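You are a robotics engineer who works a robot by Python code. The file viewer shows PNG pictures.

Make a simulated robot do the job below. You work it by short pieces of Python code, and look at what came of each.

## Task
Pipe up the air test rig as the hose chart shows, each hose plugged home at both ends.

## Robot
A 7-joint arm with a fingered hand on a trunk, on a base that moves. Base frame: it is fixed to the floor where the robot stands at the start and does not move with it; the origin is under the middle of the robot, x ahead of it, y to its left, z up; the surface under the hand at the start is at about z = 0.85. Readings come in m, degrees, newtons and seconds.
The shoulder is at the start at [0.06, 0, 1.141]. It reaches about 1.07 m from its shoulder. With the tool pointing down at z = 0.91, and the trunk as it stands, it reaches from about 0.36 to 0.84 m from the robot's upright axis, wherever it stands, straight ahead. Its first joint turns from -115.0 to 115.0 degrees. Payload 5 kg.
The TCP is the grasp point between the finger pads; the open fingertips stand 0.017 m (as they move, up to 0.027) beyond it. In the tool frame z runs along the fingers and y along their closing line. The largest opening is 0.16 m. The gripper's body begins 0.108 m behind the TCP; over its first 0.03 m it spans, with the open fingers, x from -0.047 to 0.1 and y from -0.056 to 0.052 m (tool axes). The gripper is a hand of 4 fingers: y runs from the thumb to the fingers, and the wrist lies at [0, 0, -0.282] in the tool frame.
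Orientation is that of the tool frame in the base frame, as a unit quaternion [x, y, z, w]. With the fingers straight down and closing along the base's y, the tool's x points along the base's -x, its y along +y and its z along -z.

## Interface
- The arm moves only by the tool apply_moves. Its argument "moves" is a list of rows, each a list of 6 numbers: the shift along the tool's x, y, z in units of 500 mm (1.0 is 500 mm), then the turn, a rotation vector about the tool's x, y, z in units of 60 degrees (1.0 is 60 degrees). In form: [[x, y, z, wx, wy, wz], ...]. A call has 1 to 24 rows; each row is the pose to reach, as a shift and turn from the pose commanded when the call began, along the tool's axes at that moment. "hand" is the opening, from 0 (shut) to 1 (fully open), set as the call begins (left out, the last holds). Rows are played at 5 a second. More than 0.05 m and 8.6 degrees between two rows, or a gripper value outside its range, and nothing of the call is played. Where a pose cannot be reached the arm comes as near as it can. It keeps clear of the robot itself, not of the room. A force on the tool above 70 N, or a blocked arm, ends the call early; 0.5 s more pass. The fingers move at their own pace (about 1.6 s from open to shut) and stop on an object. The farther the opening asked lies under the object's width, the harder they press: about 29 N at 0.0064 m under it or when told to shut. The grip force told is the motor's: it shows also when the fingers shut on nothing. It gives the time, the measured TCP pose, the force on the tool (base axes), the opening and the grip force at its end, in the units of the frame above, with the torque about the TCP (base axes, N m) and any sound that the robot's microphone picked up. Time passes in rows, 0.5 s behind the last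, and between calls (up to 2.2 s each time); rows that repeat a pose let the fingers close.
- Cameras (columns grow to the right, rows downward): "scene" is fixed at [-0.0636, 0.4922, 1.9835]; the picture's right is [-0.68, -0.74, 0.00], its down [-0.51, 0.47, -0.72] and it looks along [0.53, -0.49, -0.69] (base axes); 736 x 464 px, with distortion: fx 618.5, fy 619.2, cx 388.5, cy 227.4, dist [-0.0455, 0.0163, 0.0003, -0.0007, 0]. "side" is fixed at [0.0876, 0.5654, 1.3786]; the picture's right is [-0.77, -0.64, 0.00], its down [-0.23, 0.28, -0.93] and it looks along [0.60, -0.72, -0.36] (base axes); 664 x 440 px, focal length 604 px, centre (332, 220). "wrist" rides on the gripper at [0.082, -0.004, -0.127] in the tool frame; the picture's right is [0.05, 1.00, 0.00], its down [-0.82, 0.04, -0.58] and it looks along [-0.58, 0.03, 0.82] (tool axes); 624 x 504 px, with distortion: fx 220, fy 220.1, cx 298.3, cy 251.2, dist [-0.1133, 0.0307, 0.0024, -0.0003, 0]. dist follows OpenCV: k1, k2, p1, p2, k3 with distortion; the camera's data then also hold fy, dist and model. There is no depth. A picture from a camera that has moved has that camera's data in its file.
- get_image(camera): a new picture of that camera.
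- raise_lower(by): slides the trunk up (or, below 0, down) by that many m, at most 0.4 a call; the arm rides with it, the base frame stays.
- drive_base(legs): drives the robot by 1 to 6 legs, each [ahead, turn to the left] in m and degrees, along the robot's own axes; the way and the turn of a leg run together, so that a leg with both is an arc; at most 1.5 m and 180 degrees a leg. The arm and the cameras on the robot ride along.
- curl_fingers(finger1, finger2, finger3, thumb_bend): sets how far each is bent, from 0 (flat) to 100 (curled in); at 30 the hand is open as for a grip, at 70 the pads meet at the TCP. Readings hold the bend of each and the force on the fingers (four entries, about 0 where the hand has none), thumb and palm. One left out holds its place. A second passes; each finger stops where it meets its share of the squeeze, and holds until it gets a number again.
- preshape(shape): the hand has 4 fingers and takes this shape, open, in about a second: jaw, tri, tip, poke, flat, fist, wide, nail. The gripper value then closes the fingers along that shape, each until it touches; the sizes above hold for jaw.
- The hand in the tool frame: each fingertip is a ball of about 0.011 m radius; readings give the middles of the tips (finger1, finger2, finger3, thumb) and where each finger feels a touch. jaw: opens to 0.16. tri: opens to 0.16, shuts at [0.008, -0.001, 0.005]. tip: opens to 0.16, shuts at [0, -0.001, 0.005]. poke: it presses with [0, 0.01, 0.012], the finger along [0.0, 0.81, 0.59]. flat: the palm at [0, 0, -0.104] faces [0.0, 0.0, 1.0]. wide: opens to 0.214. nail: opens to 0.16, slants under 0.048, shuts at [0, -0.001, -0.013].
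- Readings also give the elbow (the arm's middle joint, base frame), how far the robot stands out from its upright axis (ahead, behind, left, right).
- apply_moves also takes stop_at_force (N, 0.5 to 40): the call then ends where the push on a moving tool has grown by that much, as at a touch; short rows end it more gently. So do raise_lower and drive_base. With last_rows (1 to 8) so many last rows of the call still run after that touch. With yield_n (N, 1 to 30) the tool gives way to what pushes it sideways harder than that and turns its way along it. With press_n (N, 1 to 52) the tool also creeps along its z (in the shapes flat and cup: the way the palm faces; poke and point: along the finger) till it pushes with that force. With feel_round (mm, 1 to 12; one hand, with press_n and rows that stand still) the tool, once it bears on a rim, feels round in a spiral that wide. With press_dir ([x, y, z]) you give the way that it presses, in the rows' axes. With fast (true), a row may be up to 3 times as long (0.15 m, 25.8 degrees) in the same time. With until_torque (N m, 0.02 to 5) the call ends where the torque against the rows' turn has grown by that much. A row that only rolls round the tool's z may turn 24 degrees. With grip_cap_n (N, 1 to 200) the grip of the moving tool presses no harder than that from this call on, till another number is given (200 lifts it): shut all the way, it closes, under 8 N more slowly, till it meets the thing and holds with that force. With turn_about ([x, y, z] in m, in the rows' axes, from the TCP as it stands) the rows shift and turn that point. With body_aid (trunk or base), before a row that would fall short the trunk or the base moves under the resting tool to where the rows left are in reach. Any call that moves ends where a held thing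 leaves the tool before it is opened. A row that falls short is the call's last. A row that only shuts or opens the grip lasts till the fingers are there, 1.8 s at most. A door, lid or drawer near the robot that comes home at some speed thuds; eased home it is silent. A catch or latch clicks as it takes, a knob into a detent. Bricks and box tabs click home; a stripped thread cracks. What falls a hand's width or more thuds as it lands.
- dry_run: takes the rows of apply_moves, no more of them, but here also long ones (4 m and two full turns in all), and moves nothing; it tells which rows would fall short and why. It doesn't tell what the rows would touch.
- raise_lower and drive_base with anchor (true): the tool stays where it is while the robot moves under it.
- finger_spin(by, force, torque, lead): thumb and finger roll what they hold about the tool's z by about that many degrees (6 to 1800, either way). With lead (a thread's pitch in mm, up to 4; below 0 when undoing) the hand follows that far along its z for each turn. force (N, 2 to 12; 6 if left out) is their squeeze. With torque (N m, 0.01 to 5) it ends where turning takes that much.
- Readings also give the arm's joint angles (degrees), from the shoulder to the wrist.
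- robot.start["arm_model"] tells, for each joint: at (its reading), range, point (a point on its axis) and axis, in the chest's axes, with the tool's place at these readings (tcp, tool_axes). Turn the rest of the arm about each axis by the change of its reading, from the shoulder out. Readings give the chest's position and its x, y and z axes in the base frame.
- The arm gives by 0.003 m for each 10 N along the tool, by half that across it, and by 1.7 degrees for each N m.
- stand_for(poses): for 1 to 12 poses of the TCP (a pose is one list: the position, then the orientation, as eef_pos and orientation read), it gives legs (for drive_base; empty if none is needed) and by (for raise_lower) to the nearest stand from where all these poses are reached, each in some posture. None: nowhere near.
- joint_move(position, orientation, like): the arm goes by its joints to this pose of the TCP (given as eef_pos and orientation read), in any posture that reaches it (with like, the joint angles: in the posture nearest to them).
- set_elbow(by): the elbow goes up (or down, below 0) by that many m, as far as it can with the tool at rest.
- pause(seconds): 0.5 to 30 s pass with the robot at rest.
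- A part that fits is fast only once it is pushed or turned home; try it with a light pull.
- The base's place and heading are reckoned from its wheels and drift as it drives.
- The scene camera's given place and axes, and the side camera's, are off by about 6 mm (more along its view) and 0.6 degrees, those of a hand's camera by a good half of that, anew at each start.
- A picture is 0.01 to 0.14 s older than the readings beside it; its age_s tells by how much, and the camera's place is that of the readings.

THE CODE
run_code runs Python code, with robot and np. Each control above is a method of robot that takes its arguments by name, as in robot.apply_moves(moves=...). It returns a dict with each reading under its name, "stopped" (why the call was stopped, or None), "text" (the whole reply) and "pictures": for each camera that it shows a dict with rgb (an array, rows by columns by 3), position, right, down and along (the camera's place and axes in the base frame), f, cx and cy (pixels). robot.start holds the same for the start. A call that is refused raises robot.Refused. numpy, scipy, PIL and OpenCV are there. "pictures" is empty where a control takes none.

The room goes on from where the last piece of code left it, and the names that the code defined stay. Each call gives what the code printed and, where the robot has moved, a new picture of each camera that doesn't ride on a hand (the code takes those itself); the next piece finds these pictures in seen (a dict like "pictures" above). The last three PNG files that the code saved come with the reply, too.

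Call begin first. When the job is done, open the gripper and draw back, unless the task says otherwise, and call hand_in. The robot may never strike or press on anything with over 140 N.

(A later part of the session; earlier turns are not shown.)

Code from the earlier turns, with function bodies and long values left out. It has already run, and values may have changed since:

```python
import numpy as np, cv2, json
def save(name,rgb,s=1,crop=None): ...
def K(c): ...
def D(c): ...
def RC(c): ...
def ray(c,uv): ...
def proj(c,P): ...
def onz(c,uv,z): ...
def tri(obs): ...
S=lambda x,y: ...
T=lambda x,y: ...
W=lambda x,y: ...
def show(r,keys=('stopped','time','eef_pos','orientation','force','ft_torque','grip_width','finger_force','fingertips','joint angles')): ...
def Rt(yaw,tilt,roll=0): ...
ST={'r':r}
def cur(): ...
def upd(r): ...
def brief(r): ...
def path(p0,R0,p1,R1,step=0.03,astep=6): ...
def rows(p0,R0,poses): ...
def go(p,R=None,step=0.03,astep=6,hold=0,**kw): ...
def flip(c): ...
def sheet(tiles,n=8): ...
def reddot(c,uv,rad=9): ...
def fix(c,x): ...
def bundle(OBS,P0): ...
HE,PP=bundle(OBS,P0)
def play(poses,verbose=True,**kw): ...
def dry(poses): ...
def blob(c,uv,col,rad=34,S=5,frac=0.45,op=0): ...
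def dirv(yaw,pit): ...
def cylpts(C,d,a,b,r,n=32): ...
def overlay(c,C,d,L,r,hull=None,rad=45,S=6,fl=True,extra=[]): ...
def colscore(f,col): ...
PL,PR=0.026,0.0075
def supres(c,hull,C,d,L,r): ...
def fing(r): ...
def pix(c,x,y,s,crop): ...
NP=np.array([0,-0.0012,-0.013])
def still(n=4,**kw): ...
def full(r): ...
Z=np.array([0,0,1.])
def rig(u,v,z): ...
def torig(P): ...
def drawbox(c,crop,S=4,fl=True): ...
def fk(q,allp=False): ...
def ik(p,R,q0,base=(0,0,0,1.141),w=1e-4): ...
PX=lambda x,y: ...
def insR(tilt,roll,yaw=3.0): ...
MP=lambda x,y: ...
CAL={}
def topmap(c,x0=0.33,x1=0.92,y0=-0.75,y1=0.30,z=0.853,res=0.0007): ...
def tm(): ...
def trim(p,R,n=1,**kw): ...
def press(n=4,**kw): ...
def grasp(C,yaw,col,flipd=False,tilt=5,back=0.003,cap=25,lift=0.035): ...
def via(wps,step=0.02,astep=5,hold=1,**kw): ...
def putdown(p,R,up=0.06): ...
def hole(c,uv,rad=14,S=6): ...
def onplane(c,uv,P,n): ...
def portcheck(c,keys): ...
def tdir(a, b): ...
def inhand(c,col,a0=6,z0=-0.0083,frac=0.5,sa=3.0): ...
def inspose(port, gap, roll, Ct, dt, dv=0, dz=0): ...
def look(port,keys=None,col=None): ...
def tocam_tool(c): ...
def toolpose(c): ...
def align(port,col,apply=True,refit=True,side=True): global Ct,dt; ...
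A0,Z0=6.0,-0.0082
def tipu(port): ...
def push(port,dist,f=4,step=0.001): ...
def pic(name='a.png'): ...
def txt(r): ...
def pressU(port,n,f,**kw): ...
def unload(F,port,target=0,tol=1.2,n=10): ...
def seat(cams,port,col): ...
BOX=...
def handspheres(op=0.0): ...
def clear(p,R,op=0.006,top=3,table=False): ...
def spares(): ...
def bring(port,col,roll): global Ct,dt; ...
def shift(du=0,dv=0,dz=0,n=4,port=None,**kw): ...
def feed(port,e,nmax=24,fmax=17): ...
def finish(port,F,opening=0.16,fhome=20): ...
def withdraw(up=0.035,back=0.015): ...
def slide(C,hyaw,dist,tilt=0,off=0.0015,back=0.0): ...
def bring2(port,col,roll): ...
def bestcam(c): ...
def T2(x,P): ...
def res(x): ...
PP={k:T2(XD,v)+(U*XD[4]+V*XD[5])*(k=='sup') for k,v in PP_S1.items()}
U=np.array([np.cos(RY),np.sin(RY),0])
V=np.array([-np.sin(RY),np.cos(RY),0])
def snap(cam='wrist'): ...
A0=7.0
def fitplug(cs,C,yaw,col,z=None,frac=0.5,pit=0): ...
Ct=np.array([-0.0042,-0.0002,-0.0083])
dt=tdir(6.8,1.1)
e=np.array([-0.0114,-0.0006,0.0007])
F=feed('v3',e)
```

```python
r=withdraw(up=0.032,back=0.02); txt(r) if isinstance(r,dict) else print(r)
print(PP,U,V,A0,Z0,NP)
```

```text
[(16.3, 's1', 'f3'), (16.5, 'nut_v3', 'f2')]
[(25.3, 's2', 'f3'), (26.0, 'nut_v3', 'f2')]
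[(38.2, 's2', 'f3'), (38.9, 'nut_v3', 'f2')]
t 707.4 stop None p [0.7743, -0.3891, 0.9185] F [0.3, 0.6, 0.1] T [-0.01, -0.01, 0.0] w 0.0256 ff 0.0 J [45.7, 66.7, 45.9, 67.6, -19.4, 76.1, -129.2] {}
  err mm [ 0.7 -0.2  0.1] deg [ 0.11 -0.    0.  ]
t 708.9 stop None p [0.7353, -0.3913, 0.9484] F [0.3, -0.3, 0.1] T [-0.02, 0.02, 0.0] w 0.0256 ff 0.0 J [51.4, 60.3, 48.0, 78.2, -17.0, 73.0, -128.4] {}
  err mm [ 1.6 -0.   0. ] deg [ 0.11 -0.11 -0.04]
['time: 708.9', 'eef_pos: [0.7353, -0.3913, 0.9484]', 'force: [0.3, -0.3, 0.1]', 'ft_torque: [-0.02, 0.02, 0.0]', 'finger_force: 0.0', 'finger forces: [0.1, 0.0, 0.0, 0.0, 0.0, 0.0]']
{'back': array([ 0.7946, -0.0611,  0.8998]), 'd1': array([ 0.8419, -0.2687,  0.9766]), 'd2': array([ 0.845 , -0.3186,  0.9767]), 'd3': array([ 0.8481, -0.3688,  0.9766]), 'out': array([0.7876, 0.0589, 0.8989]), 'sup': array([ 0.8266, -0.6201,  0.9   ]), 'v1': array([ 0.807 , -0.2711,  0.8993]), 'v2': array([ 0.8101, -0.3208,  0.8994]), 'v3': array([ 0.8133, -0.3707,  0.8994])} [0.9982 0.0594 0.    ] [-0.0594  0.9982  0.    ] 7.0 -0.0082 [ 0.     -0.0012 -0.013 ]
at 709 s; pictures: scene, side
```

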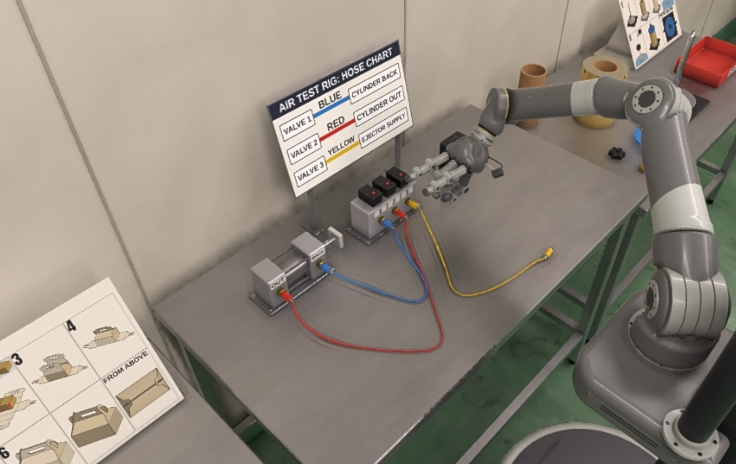

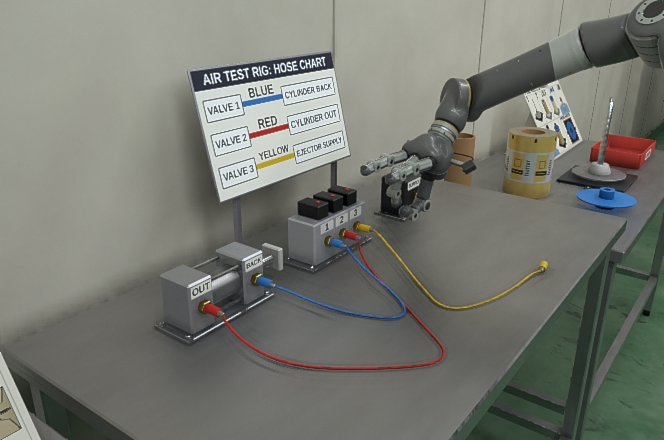

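```python
s=fix(snap('side'),CAL['side']); sc=fix(snap('scene'),CAL['scene'])
print(onz(s,(543,266),0.8575), onz(sc,(548,253),0.8575))
R=Rt(-79,7); G=np.array([0.473,-0.524,0.915])
p0,R0=ST['cmd']
pi,Ri=inspose('sup',0.05,4,Ct,dt); pj,Rj=inspose('sup',-0.012,4,Ct,dt)
dry([(p0+[-0.08,0,0.04],Rt(0,7)),(G-R@NP+[0,0,0.04],R),(G-R@NP,R),(G-R@NP-[0,0,0.055],R),(G-R@NP,R),(pi+[-0.05,0,0.02],Ri),(pi,Ri),(pj,Rj)])
for roll in (0,4,8,12): 
    pj,Rj=inspose('sup',-0.011,roll,Ct,dt); print(roll,clear(pj,Rj,table=True))
print(BOX)
```

```text
[ 0.4714 -0.5233  0.8575] [ 0.4699 -0.5228  0.8575]
every row is in reach
fingertips at the last pose, as now bent (base frame): [[0.777, -0.498, 0.911], [0.811, -0.598, 0.904], [0.836, -0.496, 0.918], [0.813, -0.646, 0.902]]
0 [(7.1, 'nut_sup', 'f2'), (15.8, 'ej', 'th'), (40.0, 'eplate', 'f2')]
4 [(7.0, 'nut_sup', 'f2'), (15.8, 'ej', 'th'), (38.7, 'eplate', 'th')]
8 [(6.9, 'nut_sup', 'f2'), (15.8, 'ej', 'th'), (37.2, 'eplate', 'th')]
12 [(6.8, 'nut_sup', 'f2'), (15.8, 'ej', 'th'), (34.8, 'eplate', 'th')]
{'valve': (0.012, 0.085, -0.09, 0.09, 0.85, 0.946), 's1': (0.021, 0.073, 0.033, 0.067, 0.945, 0.978), 's2': (0.021, 0.073, -0.017, 0.017, 0.945, 0.978), 's3': (0.021, 0.073, -0.067, -0.033, 0.945, 0.978), 'plate': (0.005, 0.09, -0.103, 0.103, 0.85, 0.857), 'cyl': (0.012, 0.08, 0.234, 0.406, 0.85, 0.946), 'cplate': (0.005, 0.09, 0.22, 0.42, 0.85, 0.857), 'rod': (0.022, 0.07, 0.165, 0.24, 0.878, 0.925), 'ej': (0.011, 0.085, -0.337, -0.26, 0.85, 0.946), 'eplate': (0.004, 0.09, -0.35, -0.247, 0.85, 0.857), 'chart': (0.1, 0.2, -0.25, 0.25, 0.85, 1.3), 'nut_v1': (0, 0.012, np.float64(0.036865850432401856), np.float64(0.06286585043240185), 0.888, 0.912), 'nut_v2': (0, 0.012, np.float64(-0.013), np.float64(0.013), 0.888, 0.912), 'nut_v3': (0, 0.012,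 np.float64(-0.06298991393321006), np.float64(-0.03698991393321006), 0.888, 0.912), 'nut_out': (0, 0.012, np.float64(0.36739337047571674), np.float64(0.39339337047571676), 0.888, 0.912), 'nut_back': (0, 0.012, np.float64(0.24716827658550272), np.float64(0.27316827658550275), 0.888, 0.912), 'nut_sup': (0, 0.012, np.float64(-0.3113111884424199), np.float64(-0.28531118844241987), 0.888, 0.912)}
at 709 s; pictures: scene, side
```

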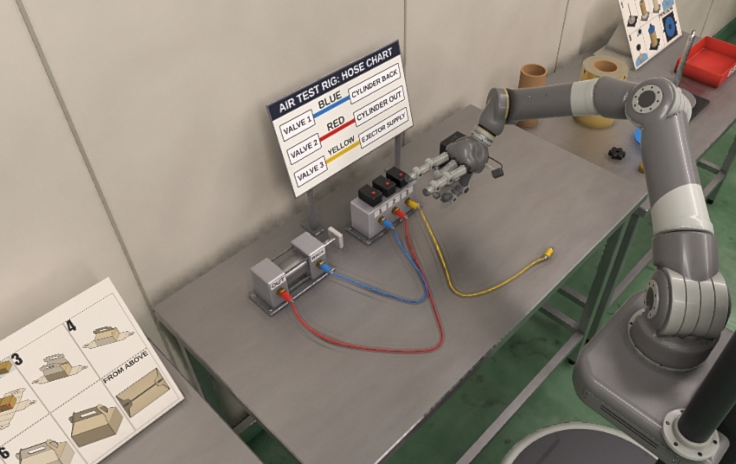

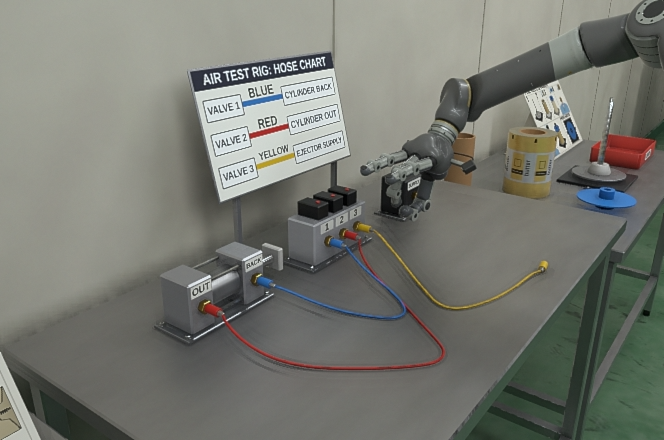

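```python
R=Rt(-79,7); G=np.array([0.472,-0.5235,0.915])
p0,R0=ST['cmd']=cur()
r=via([(p0+[-0.05,0,0.03],R0),(p0+[-0.12,-0.03,0.04],Rt(0,7)),(G-R@NP+[0,0,0.05],R)],hold=1,hand=0.16)
if not r.get('bad'):
    r=go(G-R@NP,R,step=0.015,hold=3)
    c=snap(); C,yaw,t=fitplug([c],np.array([0.472,-0.5235,0.8575]),-79,'y',z=0.8575); save('t.png',t[0]); save('w.png',flip(c),2)
```

```text
t 715.6 stop None p [0.4718, -0.5246, 0.9526] F [0.1, 0.5, 0.0] T [0.0, 0.03, 0.03] w 0.0257 ff 0.0 J [39.4, 11.7, 17.2, 130.2, -26.8, 41.8, -29.6] {}
  err mm [-1.7  0.2  0.5] deg [ 0.15  0.04 -0.02]
t 717.0 stop None p [0.4724, -0.5253, 0.9013] F [-0.22, 0.24, 0.15] T [-0.02, 0.0, 0.01] w 0.0257 ff 0.1 J [36.6, 18.2, 14.4, 131.5, -30.4, 33.4, -21.5] {}
  err mm [-1.1 -0.5 -0.8] deg [ 0.07  0.11 -0.03]
plug [  0.4715  -0.5248   0.8575 -78.1667] rms 0.3177846464794694
at 717 s; pictures: scene, side, t.png, w.png
```

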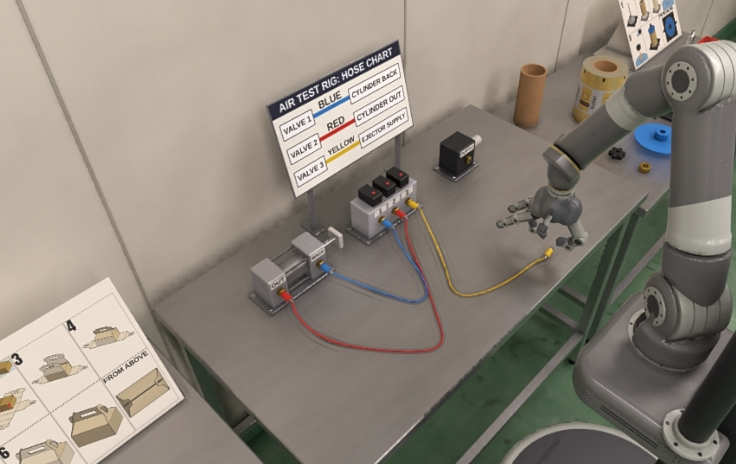

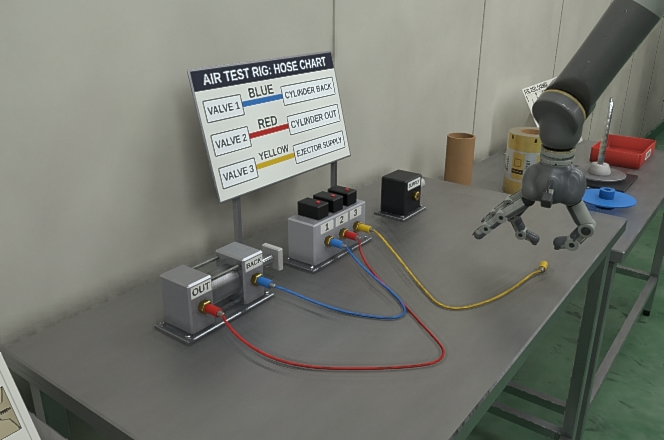

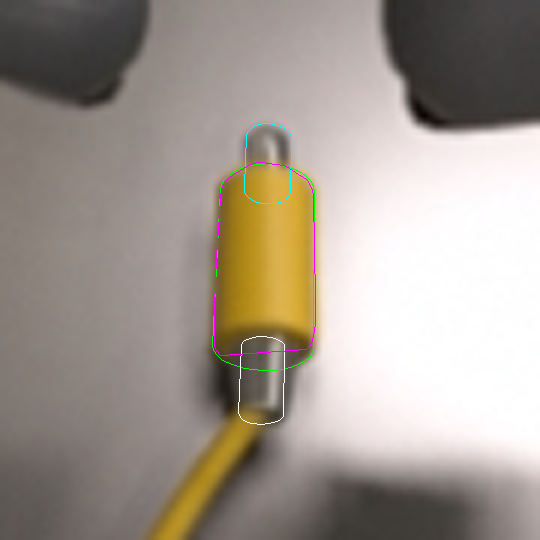

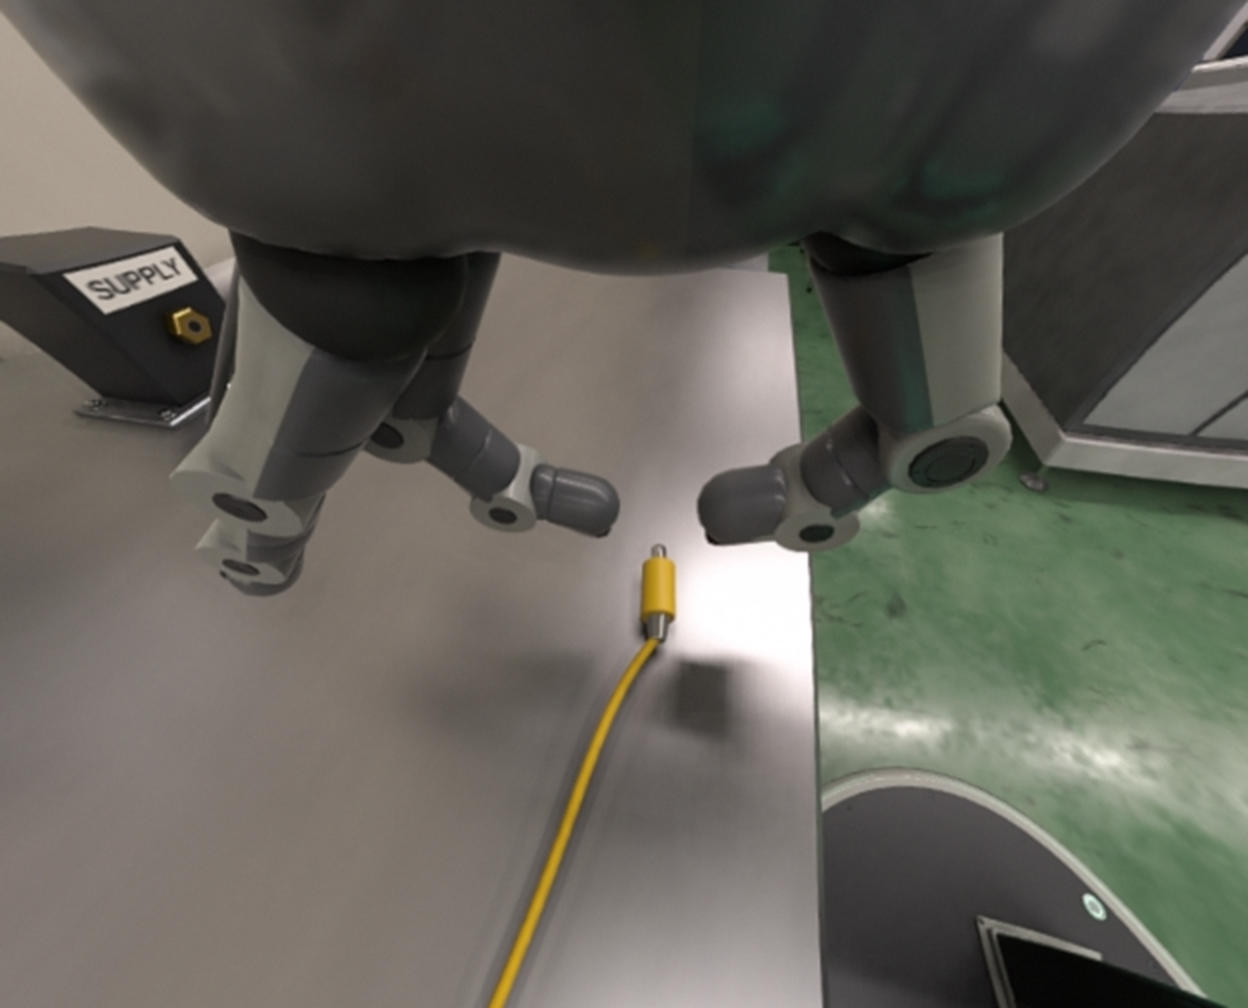

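```python
r=grasp(C,yaw,'y',tilt=7,back=0.004,cap=25)
print(spares()); A0=7.0
Ct,dt,t=inhand(snap(),'y',a0=A0,z0=Z0,sa=0.7); save('t.png',t)
```

```text
plug [  0.4726  -0.5244   0.8575 -78.7928] rms 0.14122383895054572
t 720.3 stop None p [0.4734, -0.5209, 0.8559] F [0.36, 0.16, 0.38] T [-0.03, 0.0, 0.01] w 0.0257 ff 0.1 J [33.6, 24.6, 11.8, 131.9, -35.4, 26.5, -12.2] {}
  err mm [0.1 0.9 1.3] deg [ 0.15  0.05 -0.07]
t 722.1 stop None p [0.4742, -0.5225, 0.8481] F [-0.21, 0.01, -0.07] T [0.01, 0.04, 0.02] w 0.0259 ff 0.0 J [33.0, 25.7, 11.1, 131.7, -35.9, 25.5, -11.3] {}
bend [1.0, 69.0, 2.0, 54.0] tips [[0.0298, 0.1244, -0.0148], [0.0001, 0.0234, -0.0121], [-0.0302, 0.1247, -0.0151], [0.0001, -0.0254, -0.0147]] 
  ff [0.2, 0.3, 0.0, 0.1, 1.1, 0.0] touch [None, [0.0063, 0.0162, -0.002], None, [0.0084, -0.0155, -0.0017]]
t 724.3 stop None p [0.4758, -0.5219, 0.8511] F [1.09, 0.22, 4.17] T [0.12, -0.65, -0.03] w 0.0095 ff 4.9 J [33.7, 25.1, 11.3, 132.4, -35.4, 24.1, -11.2] {}
bend [8.0, 73.0, 16.0, 58.0] tips [[0.0298, 0.1183, -0.0089], [-0.0007, 0.0136, -0.0116], [-0.0288, 0.1077, -0.0019], [0.0, -0.0191, -0.0141]] 
  ff [3.1, 3.6, 2.9, 0.0, 3.8, 0.0] touch [[0.0311, 0.1188, -0.0013], [0.0003, 0.0058, -0.0097], [-0.0293, 0.1076, 0.006], [0.0001, -0.0076, -0.0107]]
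t 727.6 stop None p [0.4741, -0.5215, 0.8836] F [0.25, -0.19, -0.22] T [0.04, 0.03, 0.02] w 0.0075 ff 12.1 J [36.1, 20.7, 14.5, 131.6, -32.8, 31.1, -17.4] {}
tips [0.0003, 0.0128, -0.0117] [0.0, -0.018, -0.0143] ff [0.1, 9.5, 0.0, 0.0, 9.8, 0.0] touch [None, [0.0009, 0.0064, -0.0102], None, [0.0001, -0.0085, -0.0113]]
t 728.5 stop None p [0.4741, -0.5215, 0.8836] F [0.01, -0.2, -0.13] T [0.02, 0.04, -0.02] w 0.0066 ff 24.5 J [36.1, 20.7, 14.5, 131.6, -32.8, 31.1, -17.4] {}
tips [0.0003, 0.0128, -0.0117] [0.0003, -0.017, -0.0141] ff [0.1, 20.2, 0.0, 0.1, 20.7, 0.0] touch [None, [0.0004, 0.0059, -0.0103], None, [-0.0003, -0.0086, -0.011]]
bend [0.0, 74.0, 0.0, 59.0] tips [[0.0297, 0.1268, -0.0161], [0.0003, 0.0128, -0.0117], [-0.0299, 0.1267, -0.0168], [0.0003, -0.017, -0.0141]] 
  ff [0.0, 20.1, 0.1, 0.0, 20.8, 0.0] touch [None, [0.0004, 0.0061, -0.0101], None, [-0.0001, -0.0083, -0.0116]]
True
in hand [-3.4081 -0.4343 -8.2891] [ 6.7395 -1.7417] rms 0.7574904024684764
at 730 s; pictures: scene, side, g.png, t.png
```

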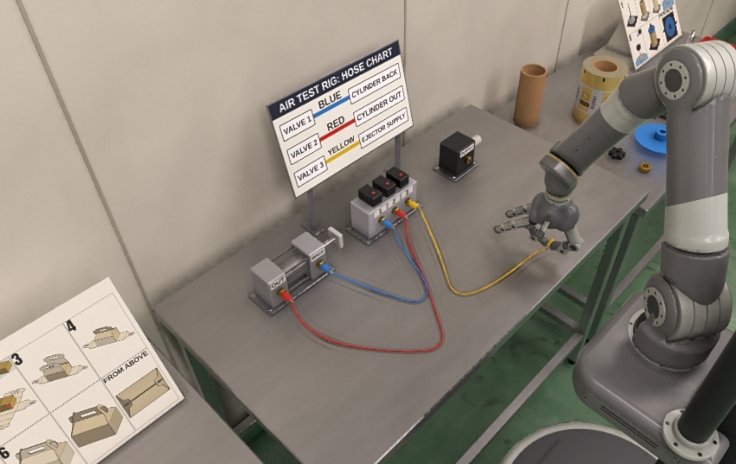

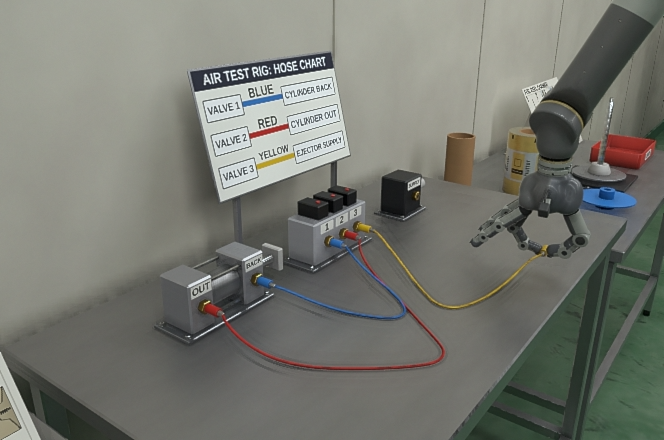

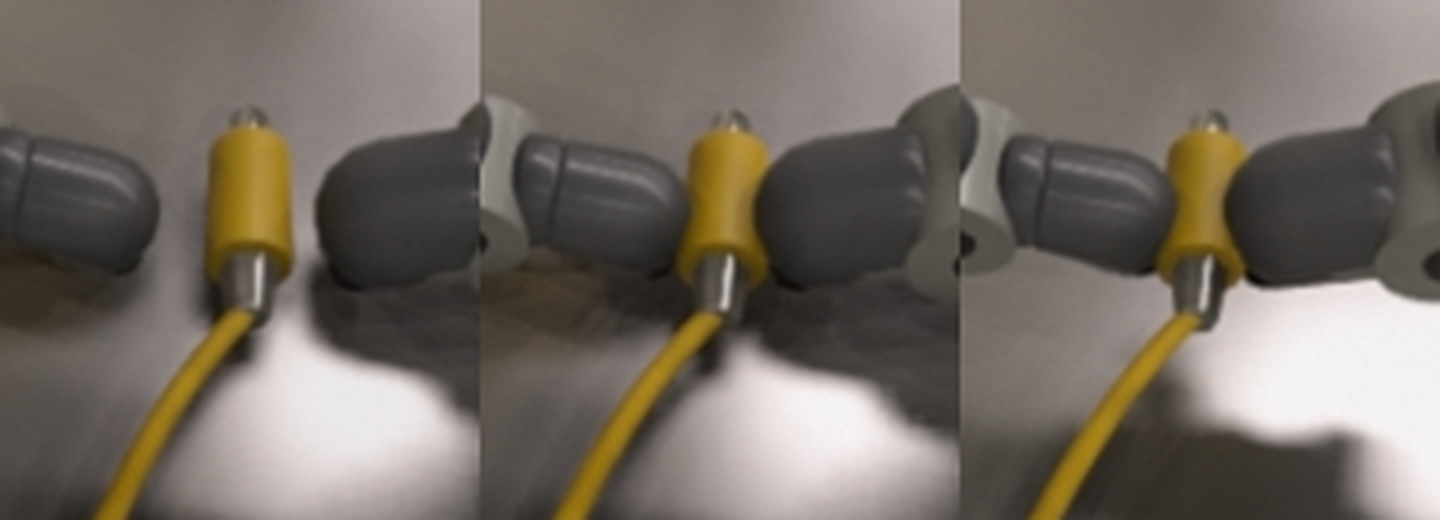

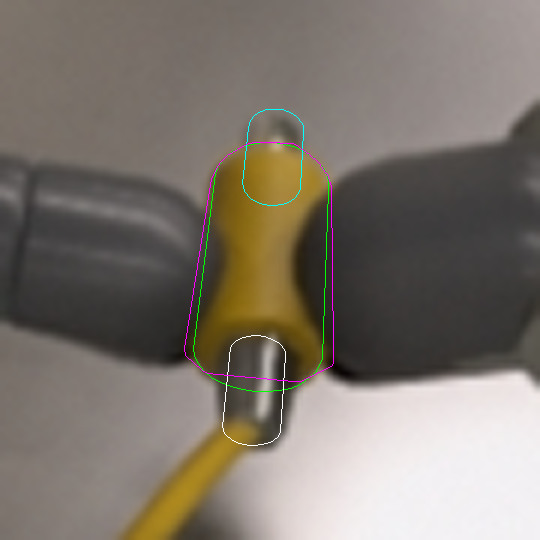

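```python
p0,R0=ST['cmd']=cur()
roll=4
pi,Ri=inspose('sup',0.05,roll,Ct,dt); print(pi)
r=via([(p0+[0,0,0.02],R0),(np.array([0.56,-0.60,0.905]),Rt(-45,7)),(np.array([0.66,-0.63,0.902]),Rt(-8,7,roll)),(pi,Ri)],step=0.015,astep=4,hold=3)
print(ST['r']['finger forces'])
e=align('sup','y',refit=True)
```

```text
[ 0.7513 -0.6237  0.8914]
t 736.9 stop None p [0.7522, -0.6235, 0.892] F [0.03, -0.31, 0.28] T [-0.03, 0.0, 0.03] w 0.1315 ff 20.7 J [46.5, 57.2, 34.3, 69.8, -44.2, 66.5, -123.9] {}
  err mm [0.9 0.2 0.6] deg [-0.05  0.02 -0.09]
[0.1, 20.2, 0.0, 0.1, 20.7, 0.0]
in hand [-2.8935 -0.2956 -8.2767] [ 6.7685 -1.126 ] rms 0.5649923062676934
hole px off [0.22 0.54]
tip-hole u,v,z mm [-49.97   1.15   0.26] dir v,z deg [ 0.55 -0.01]
at 737 s; pictures: scene, side, t.png
```

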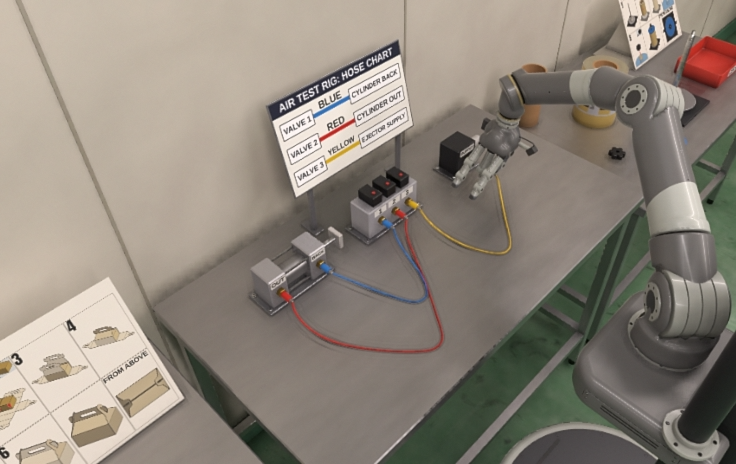

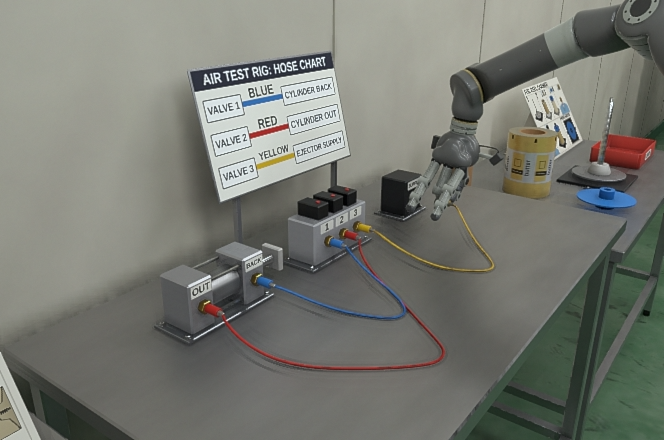

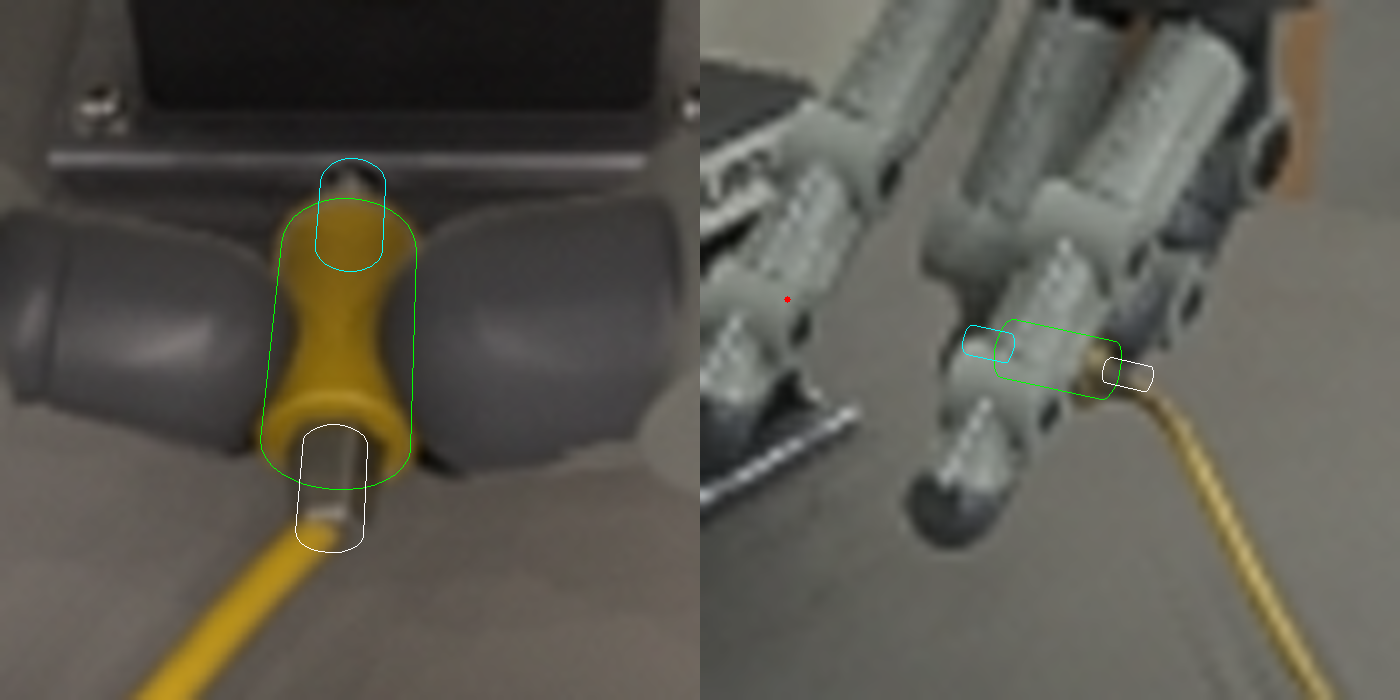

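```python
c=fix(snap(),HE); save('w.png',flip(c),2)
p,R=inspose('sup',0.022,roll,Ct,dt); print(clear(p,R,table=True))
```

```text
[(37.9, 'nut_sup', 'th'), (40.7, 'table', 'th'), (41.9, 'ej', 'f3')]
at 737 s; pictures: w.png
```

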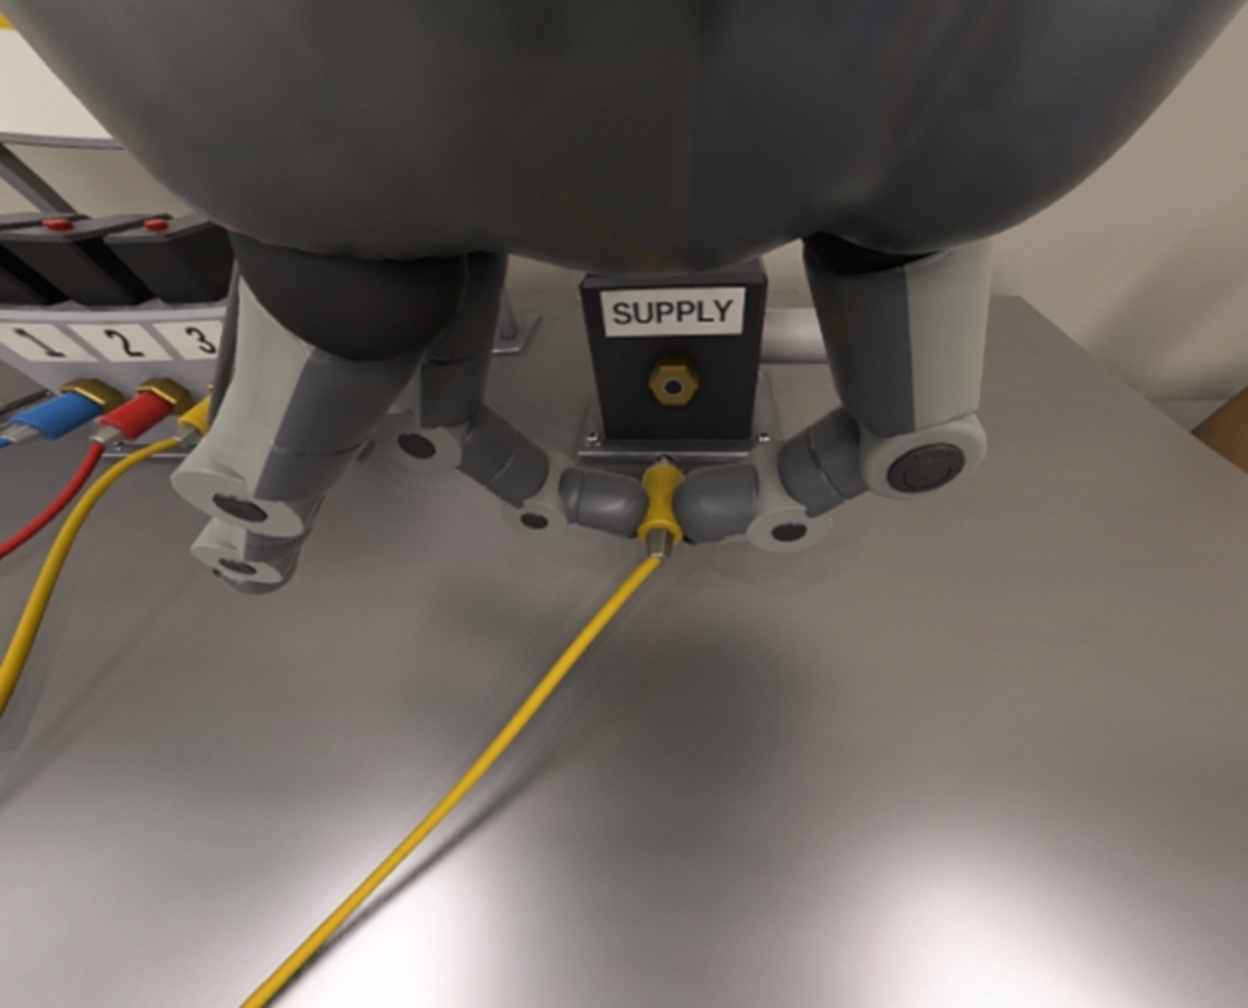

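```python
a=onz(c,PX(580,454),0.856); b=onz(c,PX(752,455),0.856); print(a,b,np.degrees(np.arctan2((b-a)[0],-(b-a)[1])), np.degrees(np.arctan2(U[1],U[0])))
ST['cmd']=cur()
p,R=inspose('sup',0.022,roll,Ct,dt); r=go(p,R,step=0.008,hold=3)
Cs,ds=Ct.copy(),dt.copy()
e=align('sup','y',refit=False); print(e)
go(ST['cmd'][0]-V*e[1]-Z*e[2]+U*(-e[0]-0.011),step=0.004,hold=3)
e=align('sup','y',refit=False)
```

```text
[ 0.8276 -0.5663  0.856 ] [ 0.8327 -0.6593  0.856 ] 3.1117445263950287 3.4072809443572836
t 738.5 stop None p [0.7784, -0.6214, 0.8903] F [0.14, 0.4, -0.11] T [-0.02, -0.02, 0.0] w 0.1315 ff 20.5 J [43.1, 60.6, 33.3, 62.2, -45.0, 70.4, -125.7] {}
  err mm [-1.3  0.7 -1.2] deg [-0.05  0.01  0.53]
hole px off [-0.23 -0.43]
tip-hole u,v,z mm [-22.38   1.37  -0.62] dir v,z deg [ 0.55 -0.03]
[-0.0224  0.0014 -0.0006]
t 739.8 stop None p [0.7902, -0.622, 0.8917] F [-0.21, -0.01, -0.21] T [0.01, -0.03, 0.02] w 0.1315 ff 21.0 J [41.7, 62.2, 32.9, 58.4, -45.5, 72.5, -127.0] {}
  err mm [-1.   0.8 -0.4] deg [-0.05  0.01  0.53]
hole px off [-0.35  0.04]
tip-hole u,v,z mm [-11.24  -0.64   0.19] dir v,z deg [0.52 0.01]
at 740 s; pictures: scene, side, t.png
```

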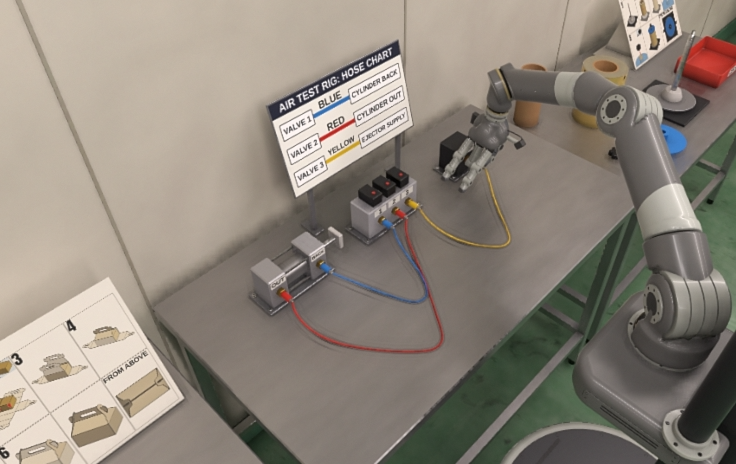

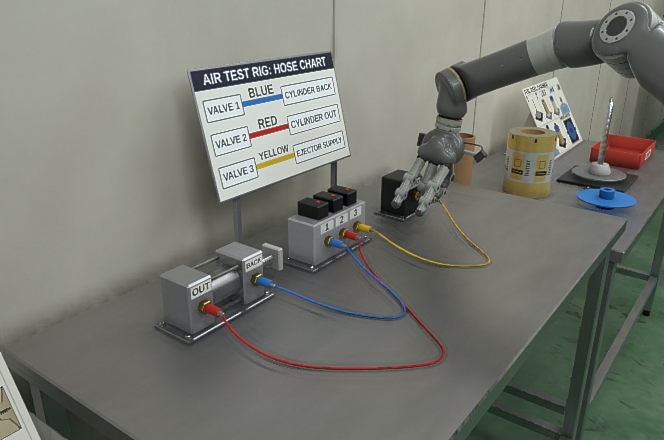

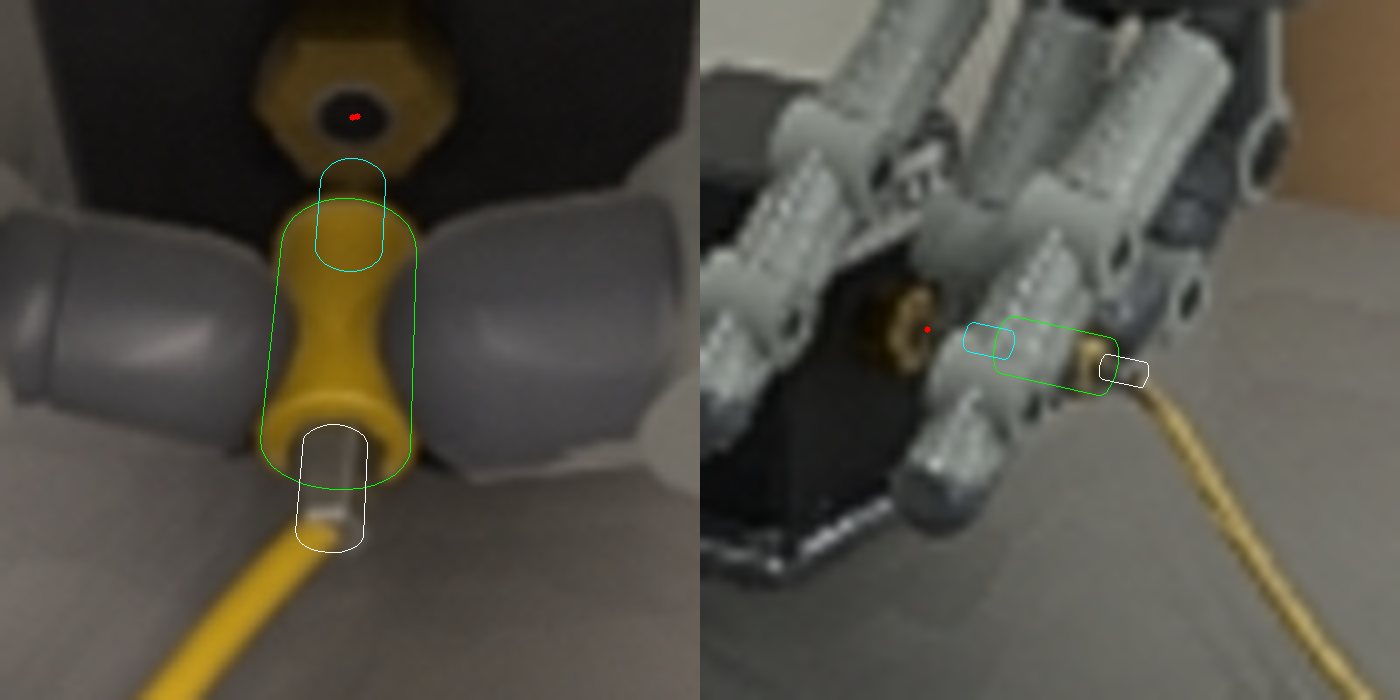

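```python
e=np.array([-0.0112,-0.0003,0.0002])
F=feed('sup',e)
```

```text
d [6.2 0.2 1.4] F [-0.3 -0.1 -0.2] tip [-4.5 -0.5  1.9]  
d [1. 0. 0.] F [-0.2 -0.  -0.2] tip [-4.4 -0.6  1.4]  
d [1. 0. 0.] F [-0.2  0.  -0.3] tip [-4.3  0.7  1.1]  
d [1. 0. 0.] F [-0.  -0.2 -0.4] tip [-3.8 -0.9  1.2]  
d [1. 0. 0.] F [ 0.1  0.4 -0. ] tip [-2.6  0.7  1.5]  
d [1. 0. 0.] F [-0.7  0.5 -0.6] tip [ 0.4 -0.2  1.8]  
d [1. 0. 0.] F [-0.3  0.2 -0.4] tip [ 0.4 -0.2  1.8]  
d [1. 0. 0.] F [-2.2  0.5  0. ] tip [0.8 1.2 1.4]  
d [1. 0. 0.] F [-3.4  0.8  0.2] tip [1.3 1.2 1.3]  
d [1.  0.2 0. ] F [-4.7  0.2  0.4] tip [ 2.6 -0.2  1.4]  
d [1. 0. 0.] F [-5.   0.4  0.6] tip [4.2 0.3 1.3]  
d [1.  0.  0.1] F [-5.   0.1  0.6] tip [4.2 0.3 1.3]  
d [1.  0.  0.1] F [-7.3  0.5 -0.2] tip [5.9 0.4 2.5]  
d [1. 0. 0.] F [-9.6  0.1 -0.1] tip [ 6.  -0.5  2.6]  
d [1. 0. 0.] F [-10.6   0.1   0.3] tip [ 6.3 -0.5  2.6]  
d [1. 0. 0.] F [-12.5   0.6   0.6] tip [ 5.5 -0.9  0.9]  
d [1.  0.  0.1] F [-13.8   0.5  -0.1] tip [5.8 1.4 2. ]  
d [1. 0. 0.] F [-14.9   0.2   0.6] tip [6.  1.4 1.8]  
d [1.  0.  0.1] F [-11.9   0.4  -0.4] tip [10.6 -0.5  1.7]  ['heard: snap']
at 757 s; pictures: scene, side
```

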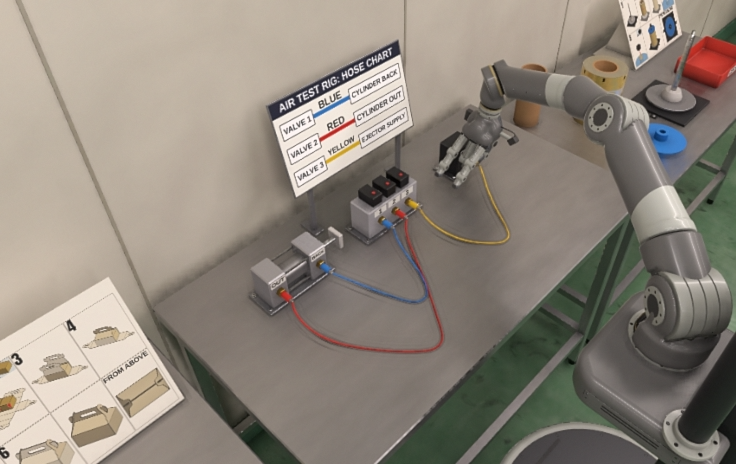

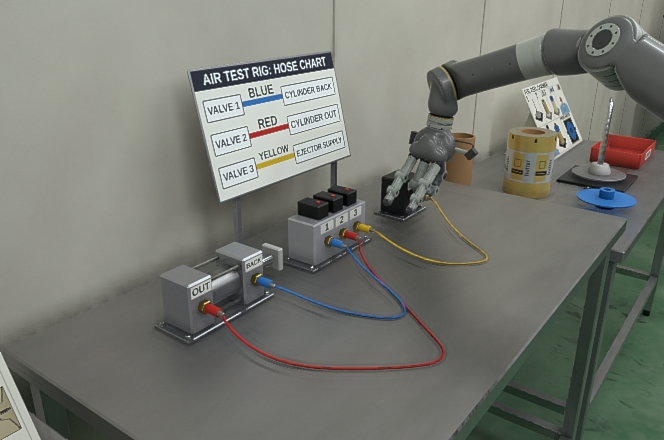

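```python
finish('sup',F,opening=0.16)
```

```text
d [1. 0. 0.] F [-11.6   0.7  -0.4] tip [10.6 -0.5  1.7]  
d [1. 0. 0.] F [-12.9   1.2   0.1] tip [10.7 -0.4  1.7]  
d [1. 0. 0.] F [-15.8   1.6  -0.5] tip [10.8 -0.4  1.7]  
d [1. 0. 0.] F [-19.2   2.1   0.1] tip [11.  -0.4  1.6]  
d [1. 0. 0.] F [-20.    2.2   0.1] tip [11.1 -0.4  1.5]  
d [1. 0. 0.] F [-22.4   2.3  -0.3] tip [11.4  0.9  1.2]  
d [-2.5  0.5 -0.1] F [-16.2   2.1  -0.5] tip [11.3  1.   1.2]  
d [-2.5  0.4 -0.1] F [-9.5 -0.5 -1.1] tip [11.1  1.2  1.4]  
d [-2.5 -0.1 -0.2] F [-2.2 -1.7 -1.8] tip [10.9  0.3  1.3]  
d [-0.7 -0.3 -0.4] F [-0.7 -2.5 -0.4] tip [10.9  0.4  1.2]  
d [-0.2 -0.5 -0.1] F [-0.8 -0.4 -0.1] tip [10.9  0.3  1.2]  
d [-1.4 -0.1 -0. ] F [ 3.1 -0.7 -0.1] tip [10.6  0.4  1.3]  
d [ 0.9 -0.1 -0. ] F [ 2.9 -1.1  0.3] tip [10.7  0.3  1.2]  
d [ 0.9 -0.2  0.1] F [0.5 0.  0.9] tip [10.7  0.3  1.1]  
['time: 771.6', 'eef_pos: [0.8125, -0.6202, 0.8928]', 'force: [-0.8, -0.1, -0.4]', 'mean force: [-0.02, 0.31, 0.14]', 'ft_torque: [0.01, 0.0, -0.02]', 'finger_force: 0.0', 'finger forces: [0.1, 0.0, 0.1, 0.1, 0.0, 0.0]']
at 772 s; pictures: scene, side, a.png
```

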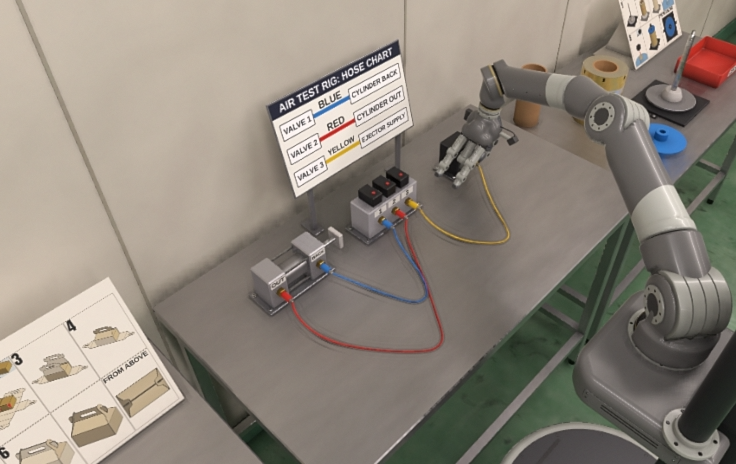

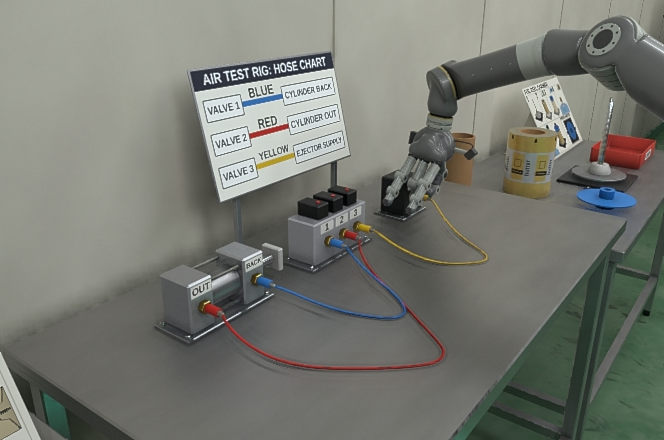

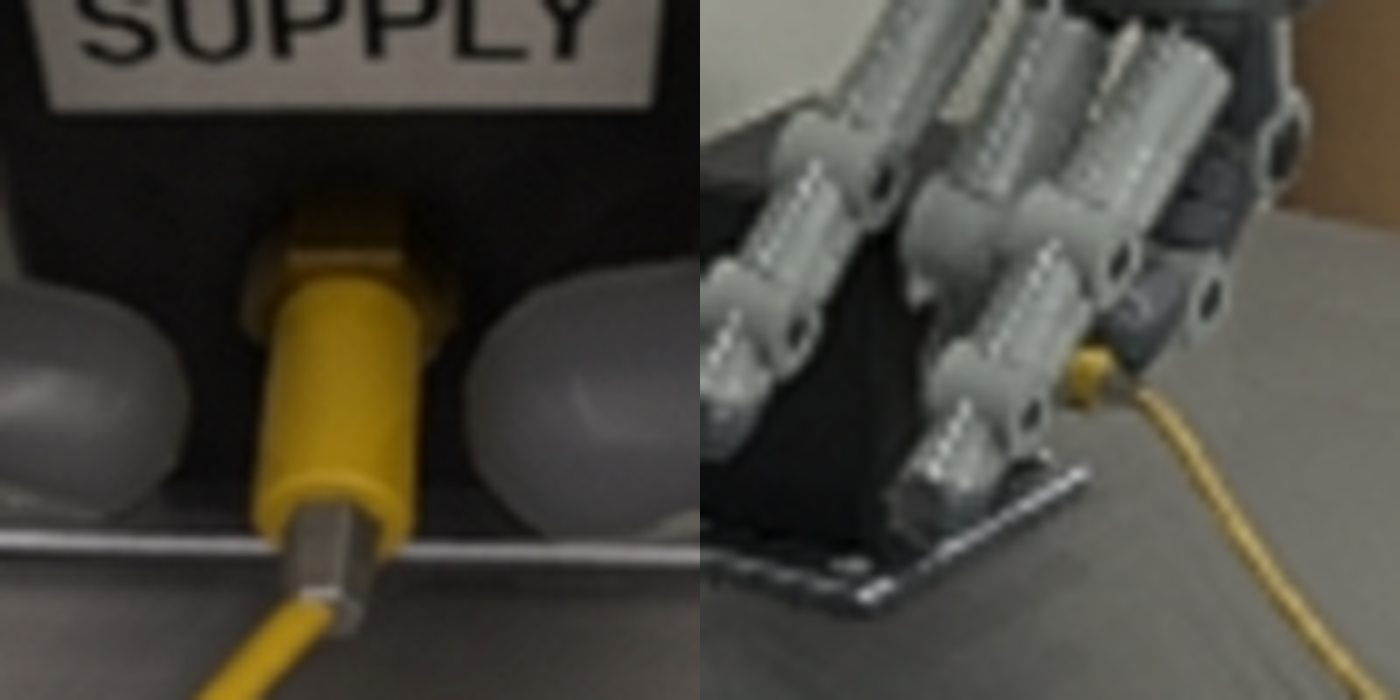

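```python
r=withdraw(up=0.035,back=0.015)
if not r.get('bad'):
    p0,R0=ST['cmd']
    r=go(np.array([0.58,-0.55,1.06]),Rt(0,10),step=0.02,hold=1)
    r=upd(robot.apply_moves(moves=[[0]*6]*5,hand=1.0)); txt(r)
    r=upd(robot.pause(seconds=2))
    s=fix(snap('side'),CAL['side']); sc=fix(snap('scene'),CAL['scene'])
    ts=[];ts2=[]
    for port,col in [('out','r'),('back','b'),('v1','b'),('v2','r'),('v3','y'),('sup','y')]:
        C=PP[port]-U*PL/2
        for cam,l in ((s,ts),(sc,ts2)):
            uv=proj(cam,C)[0].round().astype(int); cr=cam['rgb'][uv[1]-20:uv[1]+20,uv[0]-20:uv[0]+20]
            l.append(cv2.resize(cr,None,fx=7.5,fy=7.5,interpolation=cv2.INTER_CUBIC))
        try: print(port,end=' '); seat([s],port,col)
        except Exception as ex: print(ex)
    save('t.png',np.vstack([np.hstack(ts),np.hstack(ts2)]))
    save('s.png',s['rgb'][40:390,140:540],3)
```

```text
[(12.7, 'nut_sup', 'f2'), (18.6, 'ej', 'th')]
[(21.1, 'nut_sup', 'th'), (24.4, 'ej', 'th')]
[(32.1, 'ej', 'th'), (34.5, 'nut_sup', 'th')]
t 774.1 stop None p [0.7941, -0.6246, 0.9284] F [0.1, 0.2, 0.6] T [-0.01, -0.03, -0.03] w 0.0255 ff 0.0 J [41.7, 60.8, 34.1, 56.0, -46.9, 77.3, -128.8] {}
  err mm [ 0.6 -0.8  0.9] deg [0. 0. 0.]
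t 775.7 stop None p [0.7545, -0.6262, 0.9577] F [-0.6, 0.2, -0.7] T [0.01, 0.01, 0.02] w 0.0255 ff 0.0 J [46.8, 53.2, 35.6, 67.0, -44.7, 74.2, -127.4] {}
  err mm [ 0.9 -0.   0.2] deg [0. 0. 0.]
t 778.6 stop None p [0.5795, -0.5498, 1.0607] F [0.4, 0.3, 0.2] T [-0.03, -0.01, -0.02] w 0.0255 ff 0.1 J [67.6, 16.4, 46.9, 110.0, -26.8, 58.0, -119.1] {}
  err mm [-0.5  0.2  0.7] deg [-0.2   0.02 -0.36]
['time: 780.7', 'eef_pos: [0.5796, -0.5497, 1.061]', 'force: [0.1, -0.1, 0.2]', 'mean force: [0.11, -0.12, 0.16]', 'ft_torque: [0.0, -0.01, -0.01]', 'finger_force: 0.1', 'finger forces: [0.0, 0.0, 0.1, 0.0, 0.1, 0.0]']
out sleeve front u mm [0.2038 0.402 ]
back sleeve front u mm [-1.5351  1.1672]
v1 sleeve front u mm [-0.276   0.9699]
v2 sleeve front u mm [1.5198 0.7388]
v3 sleeve front u mm [11.361  1.522]
sup sleeve front u mm [13.8279  1.3517]
at 783 s; pictures: scene, side, t.png, s.png
```

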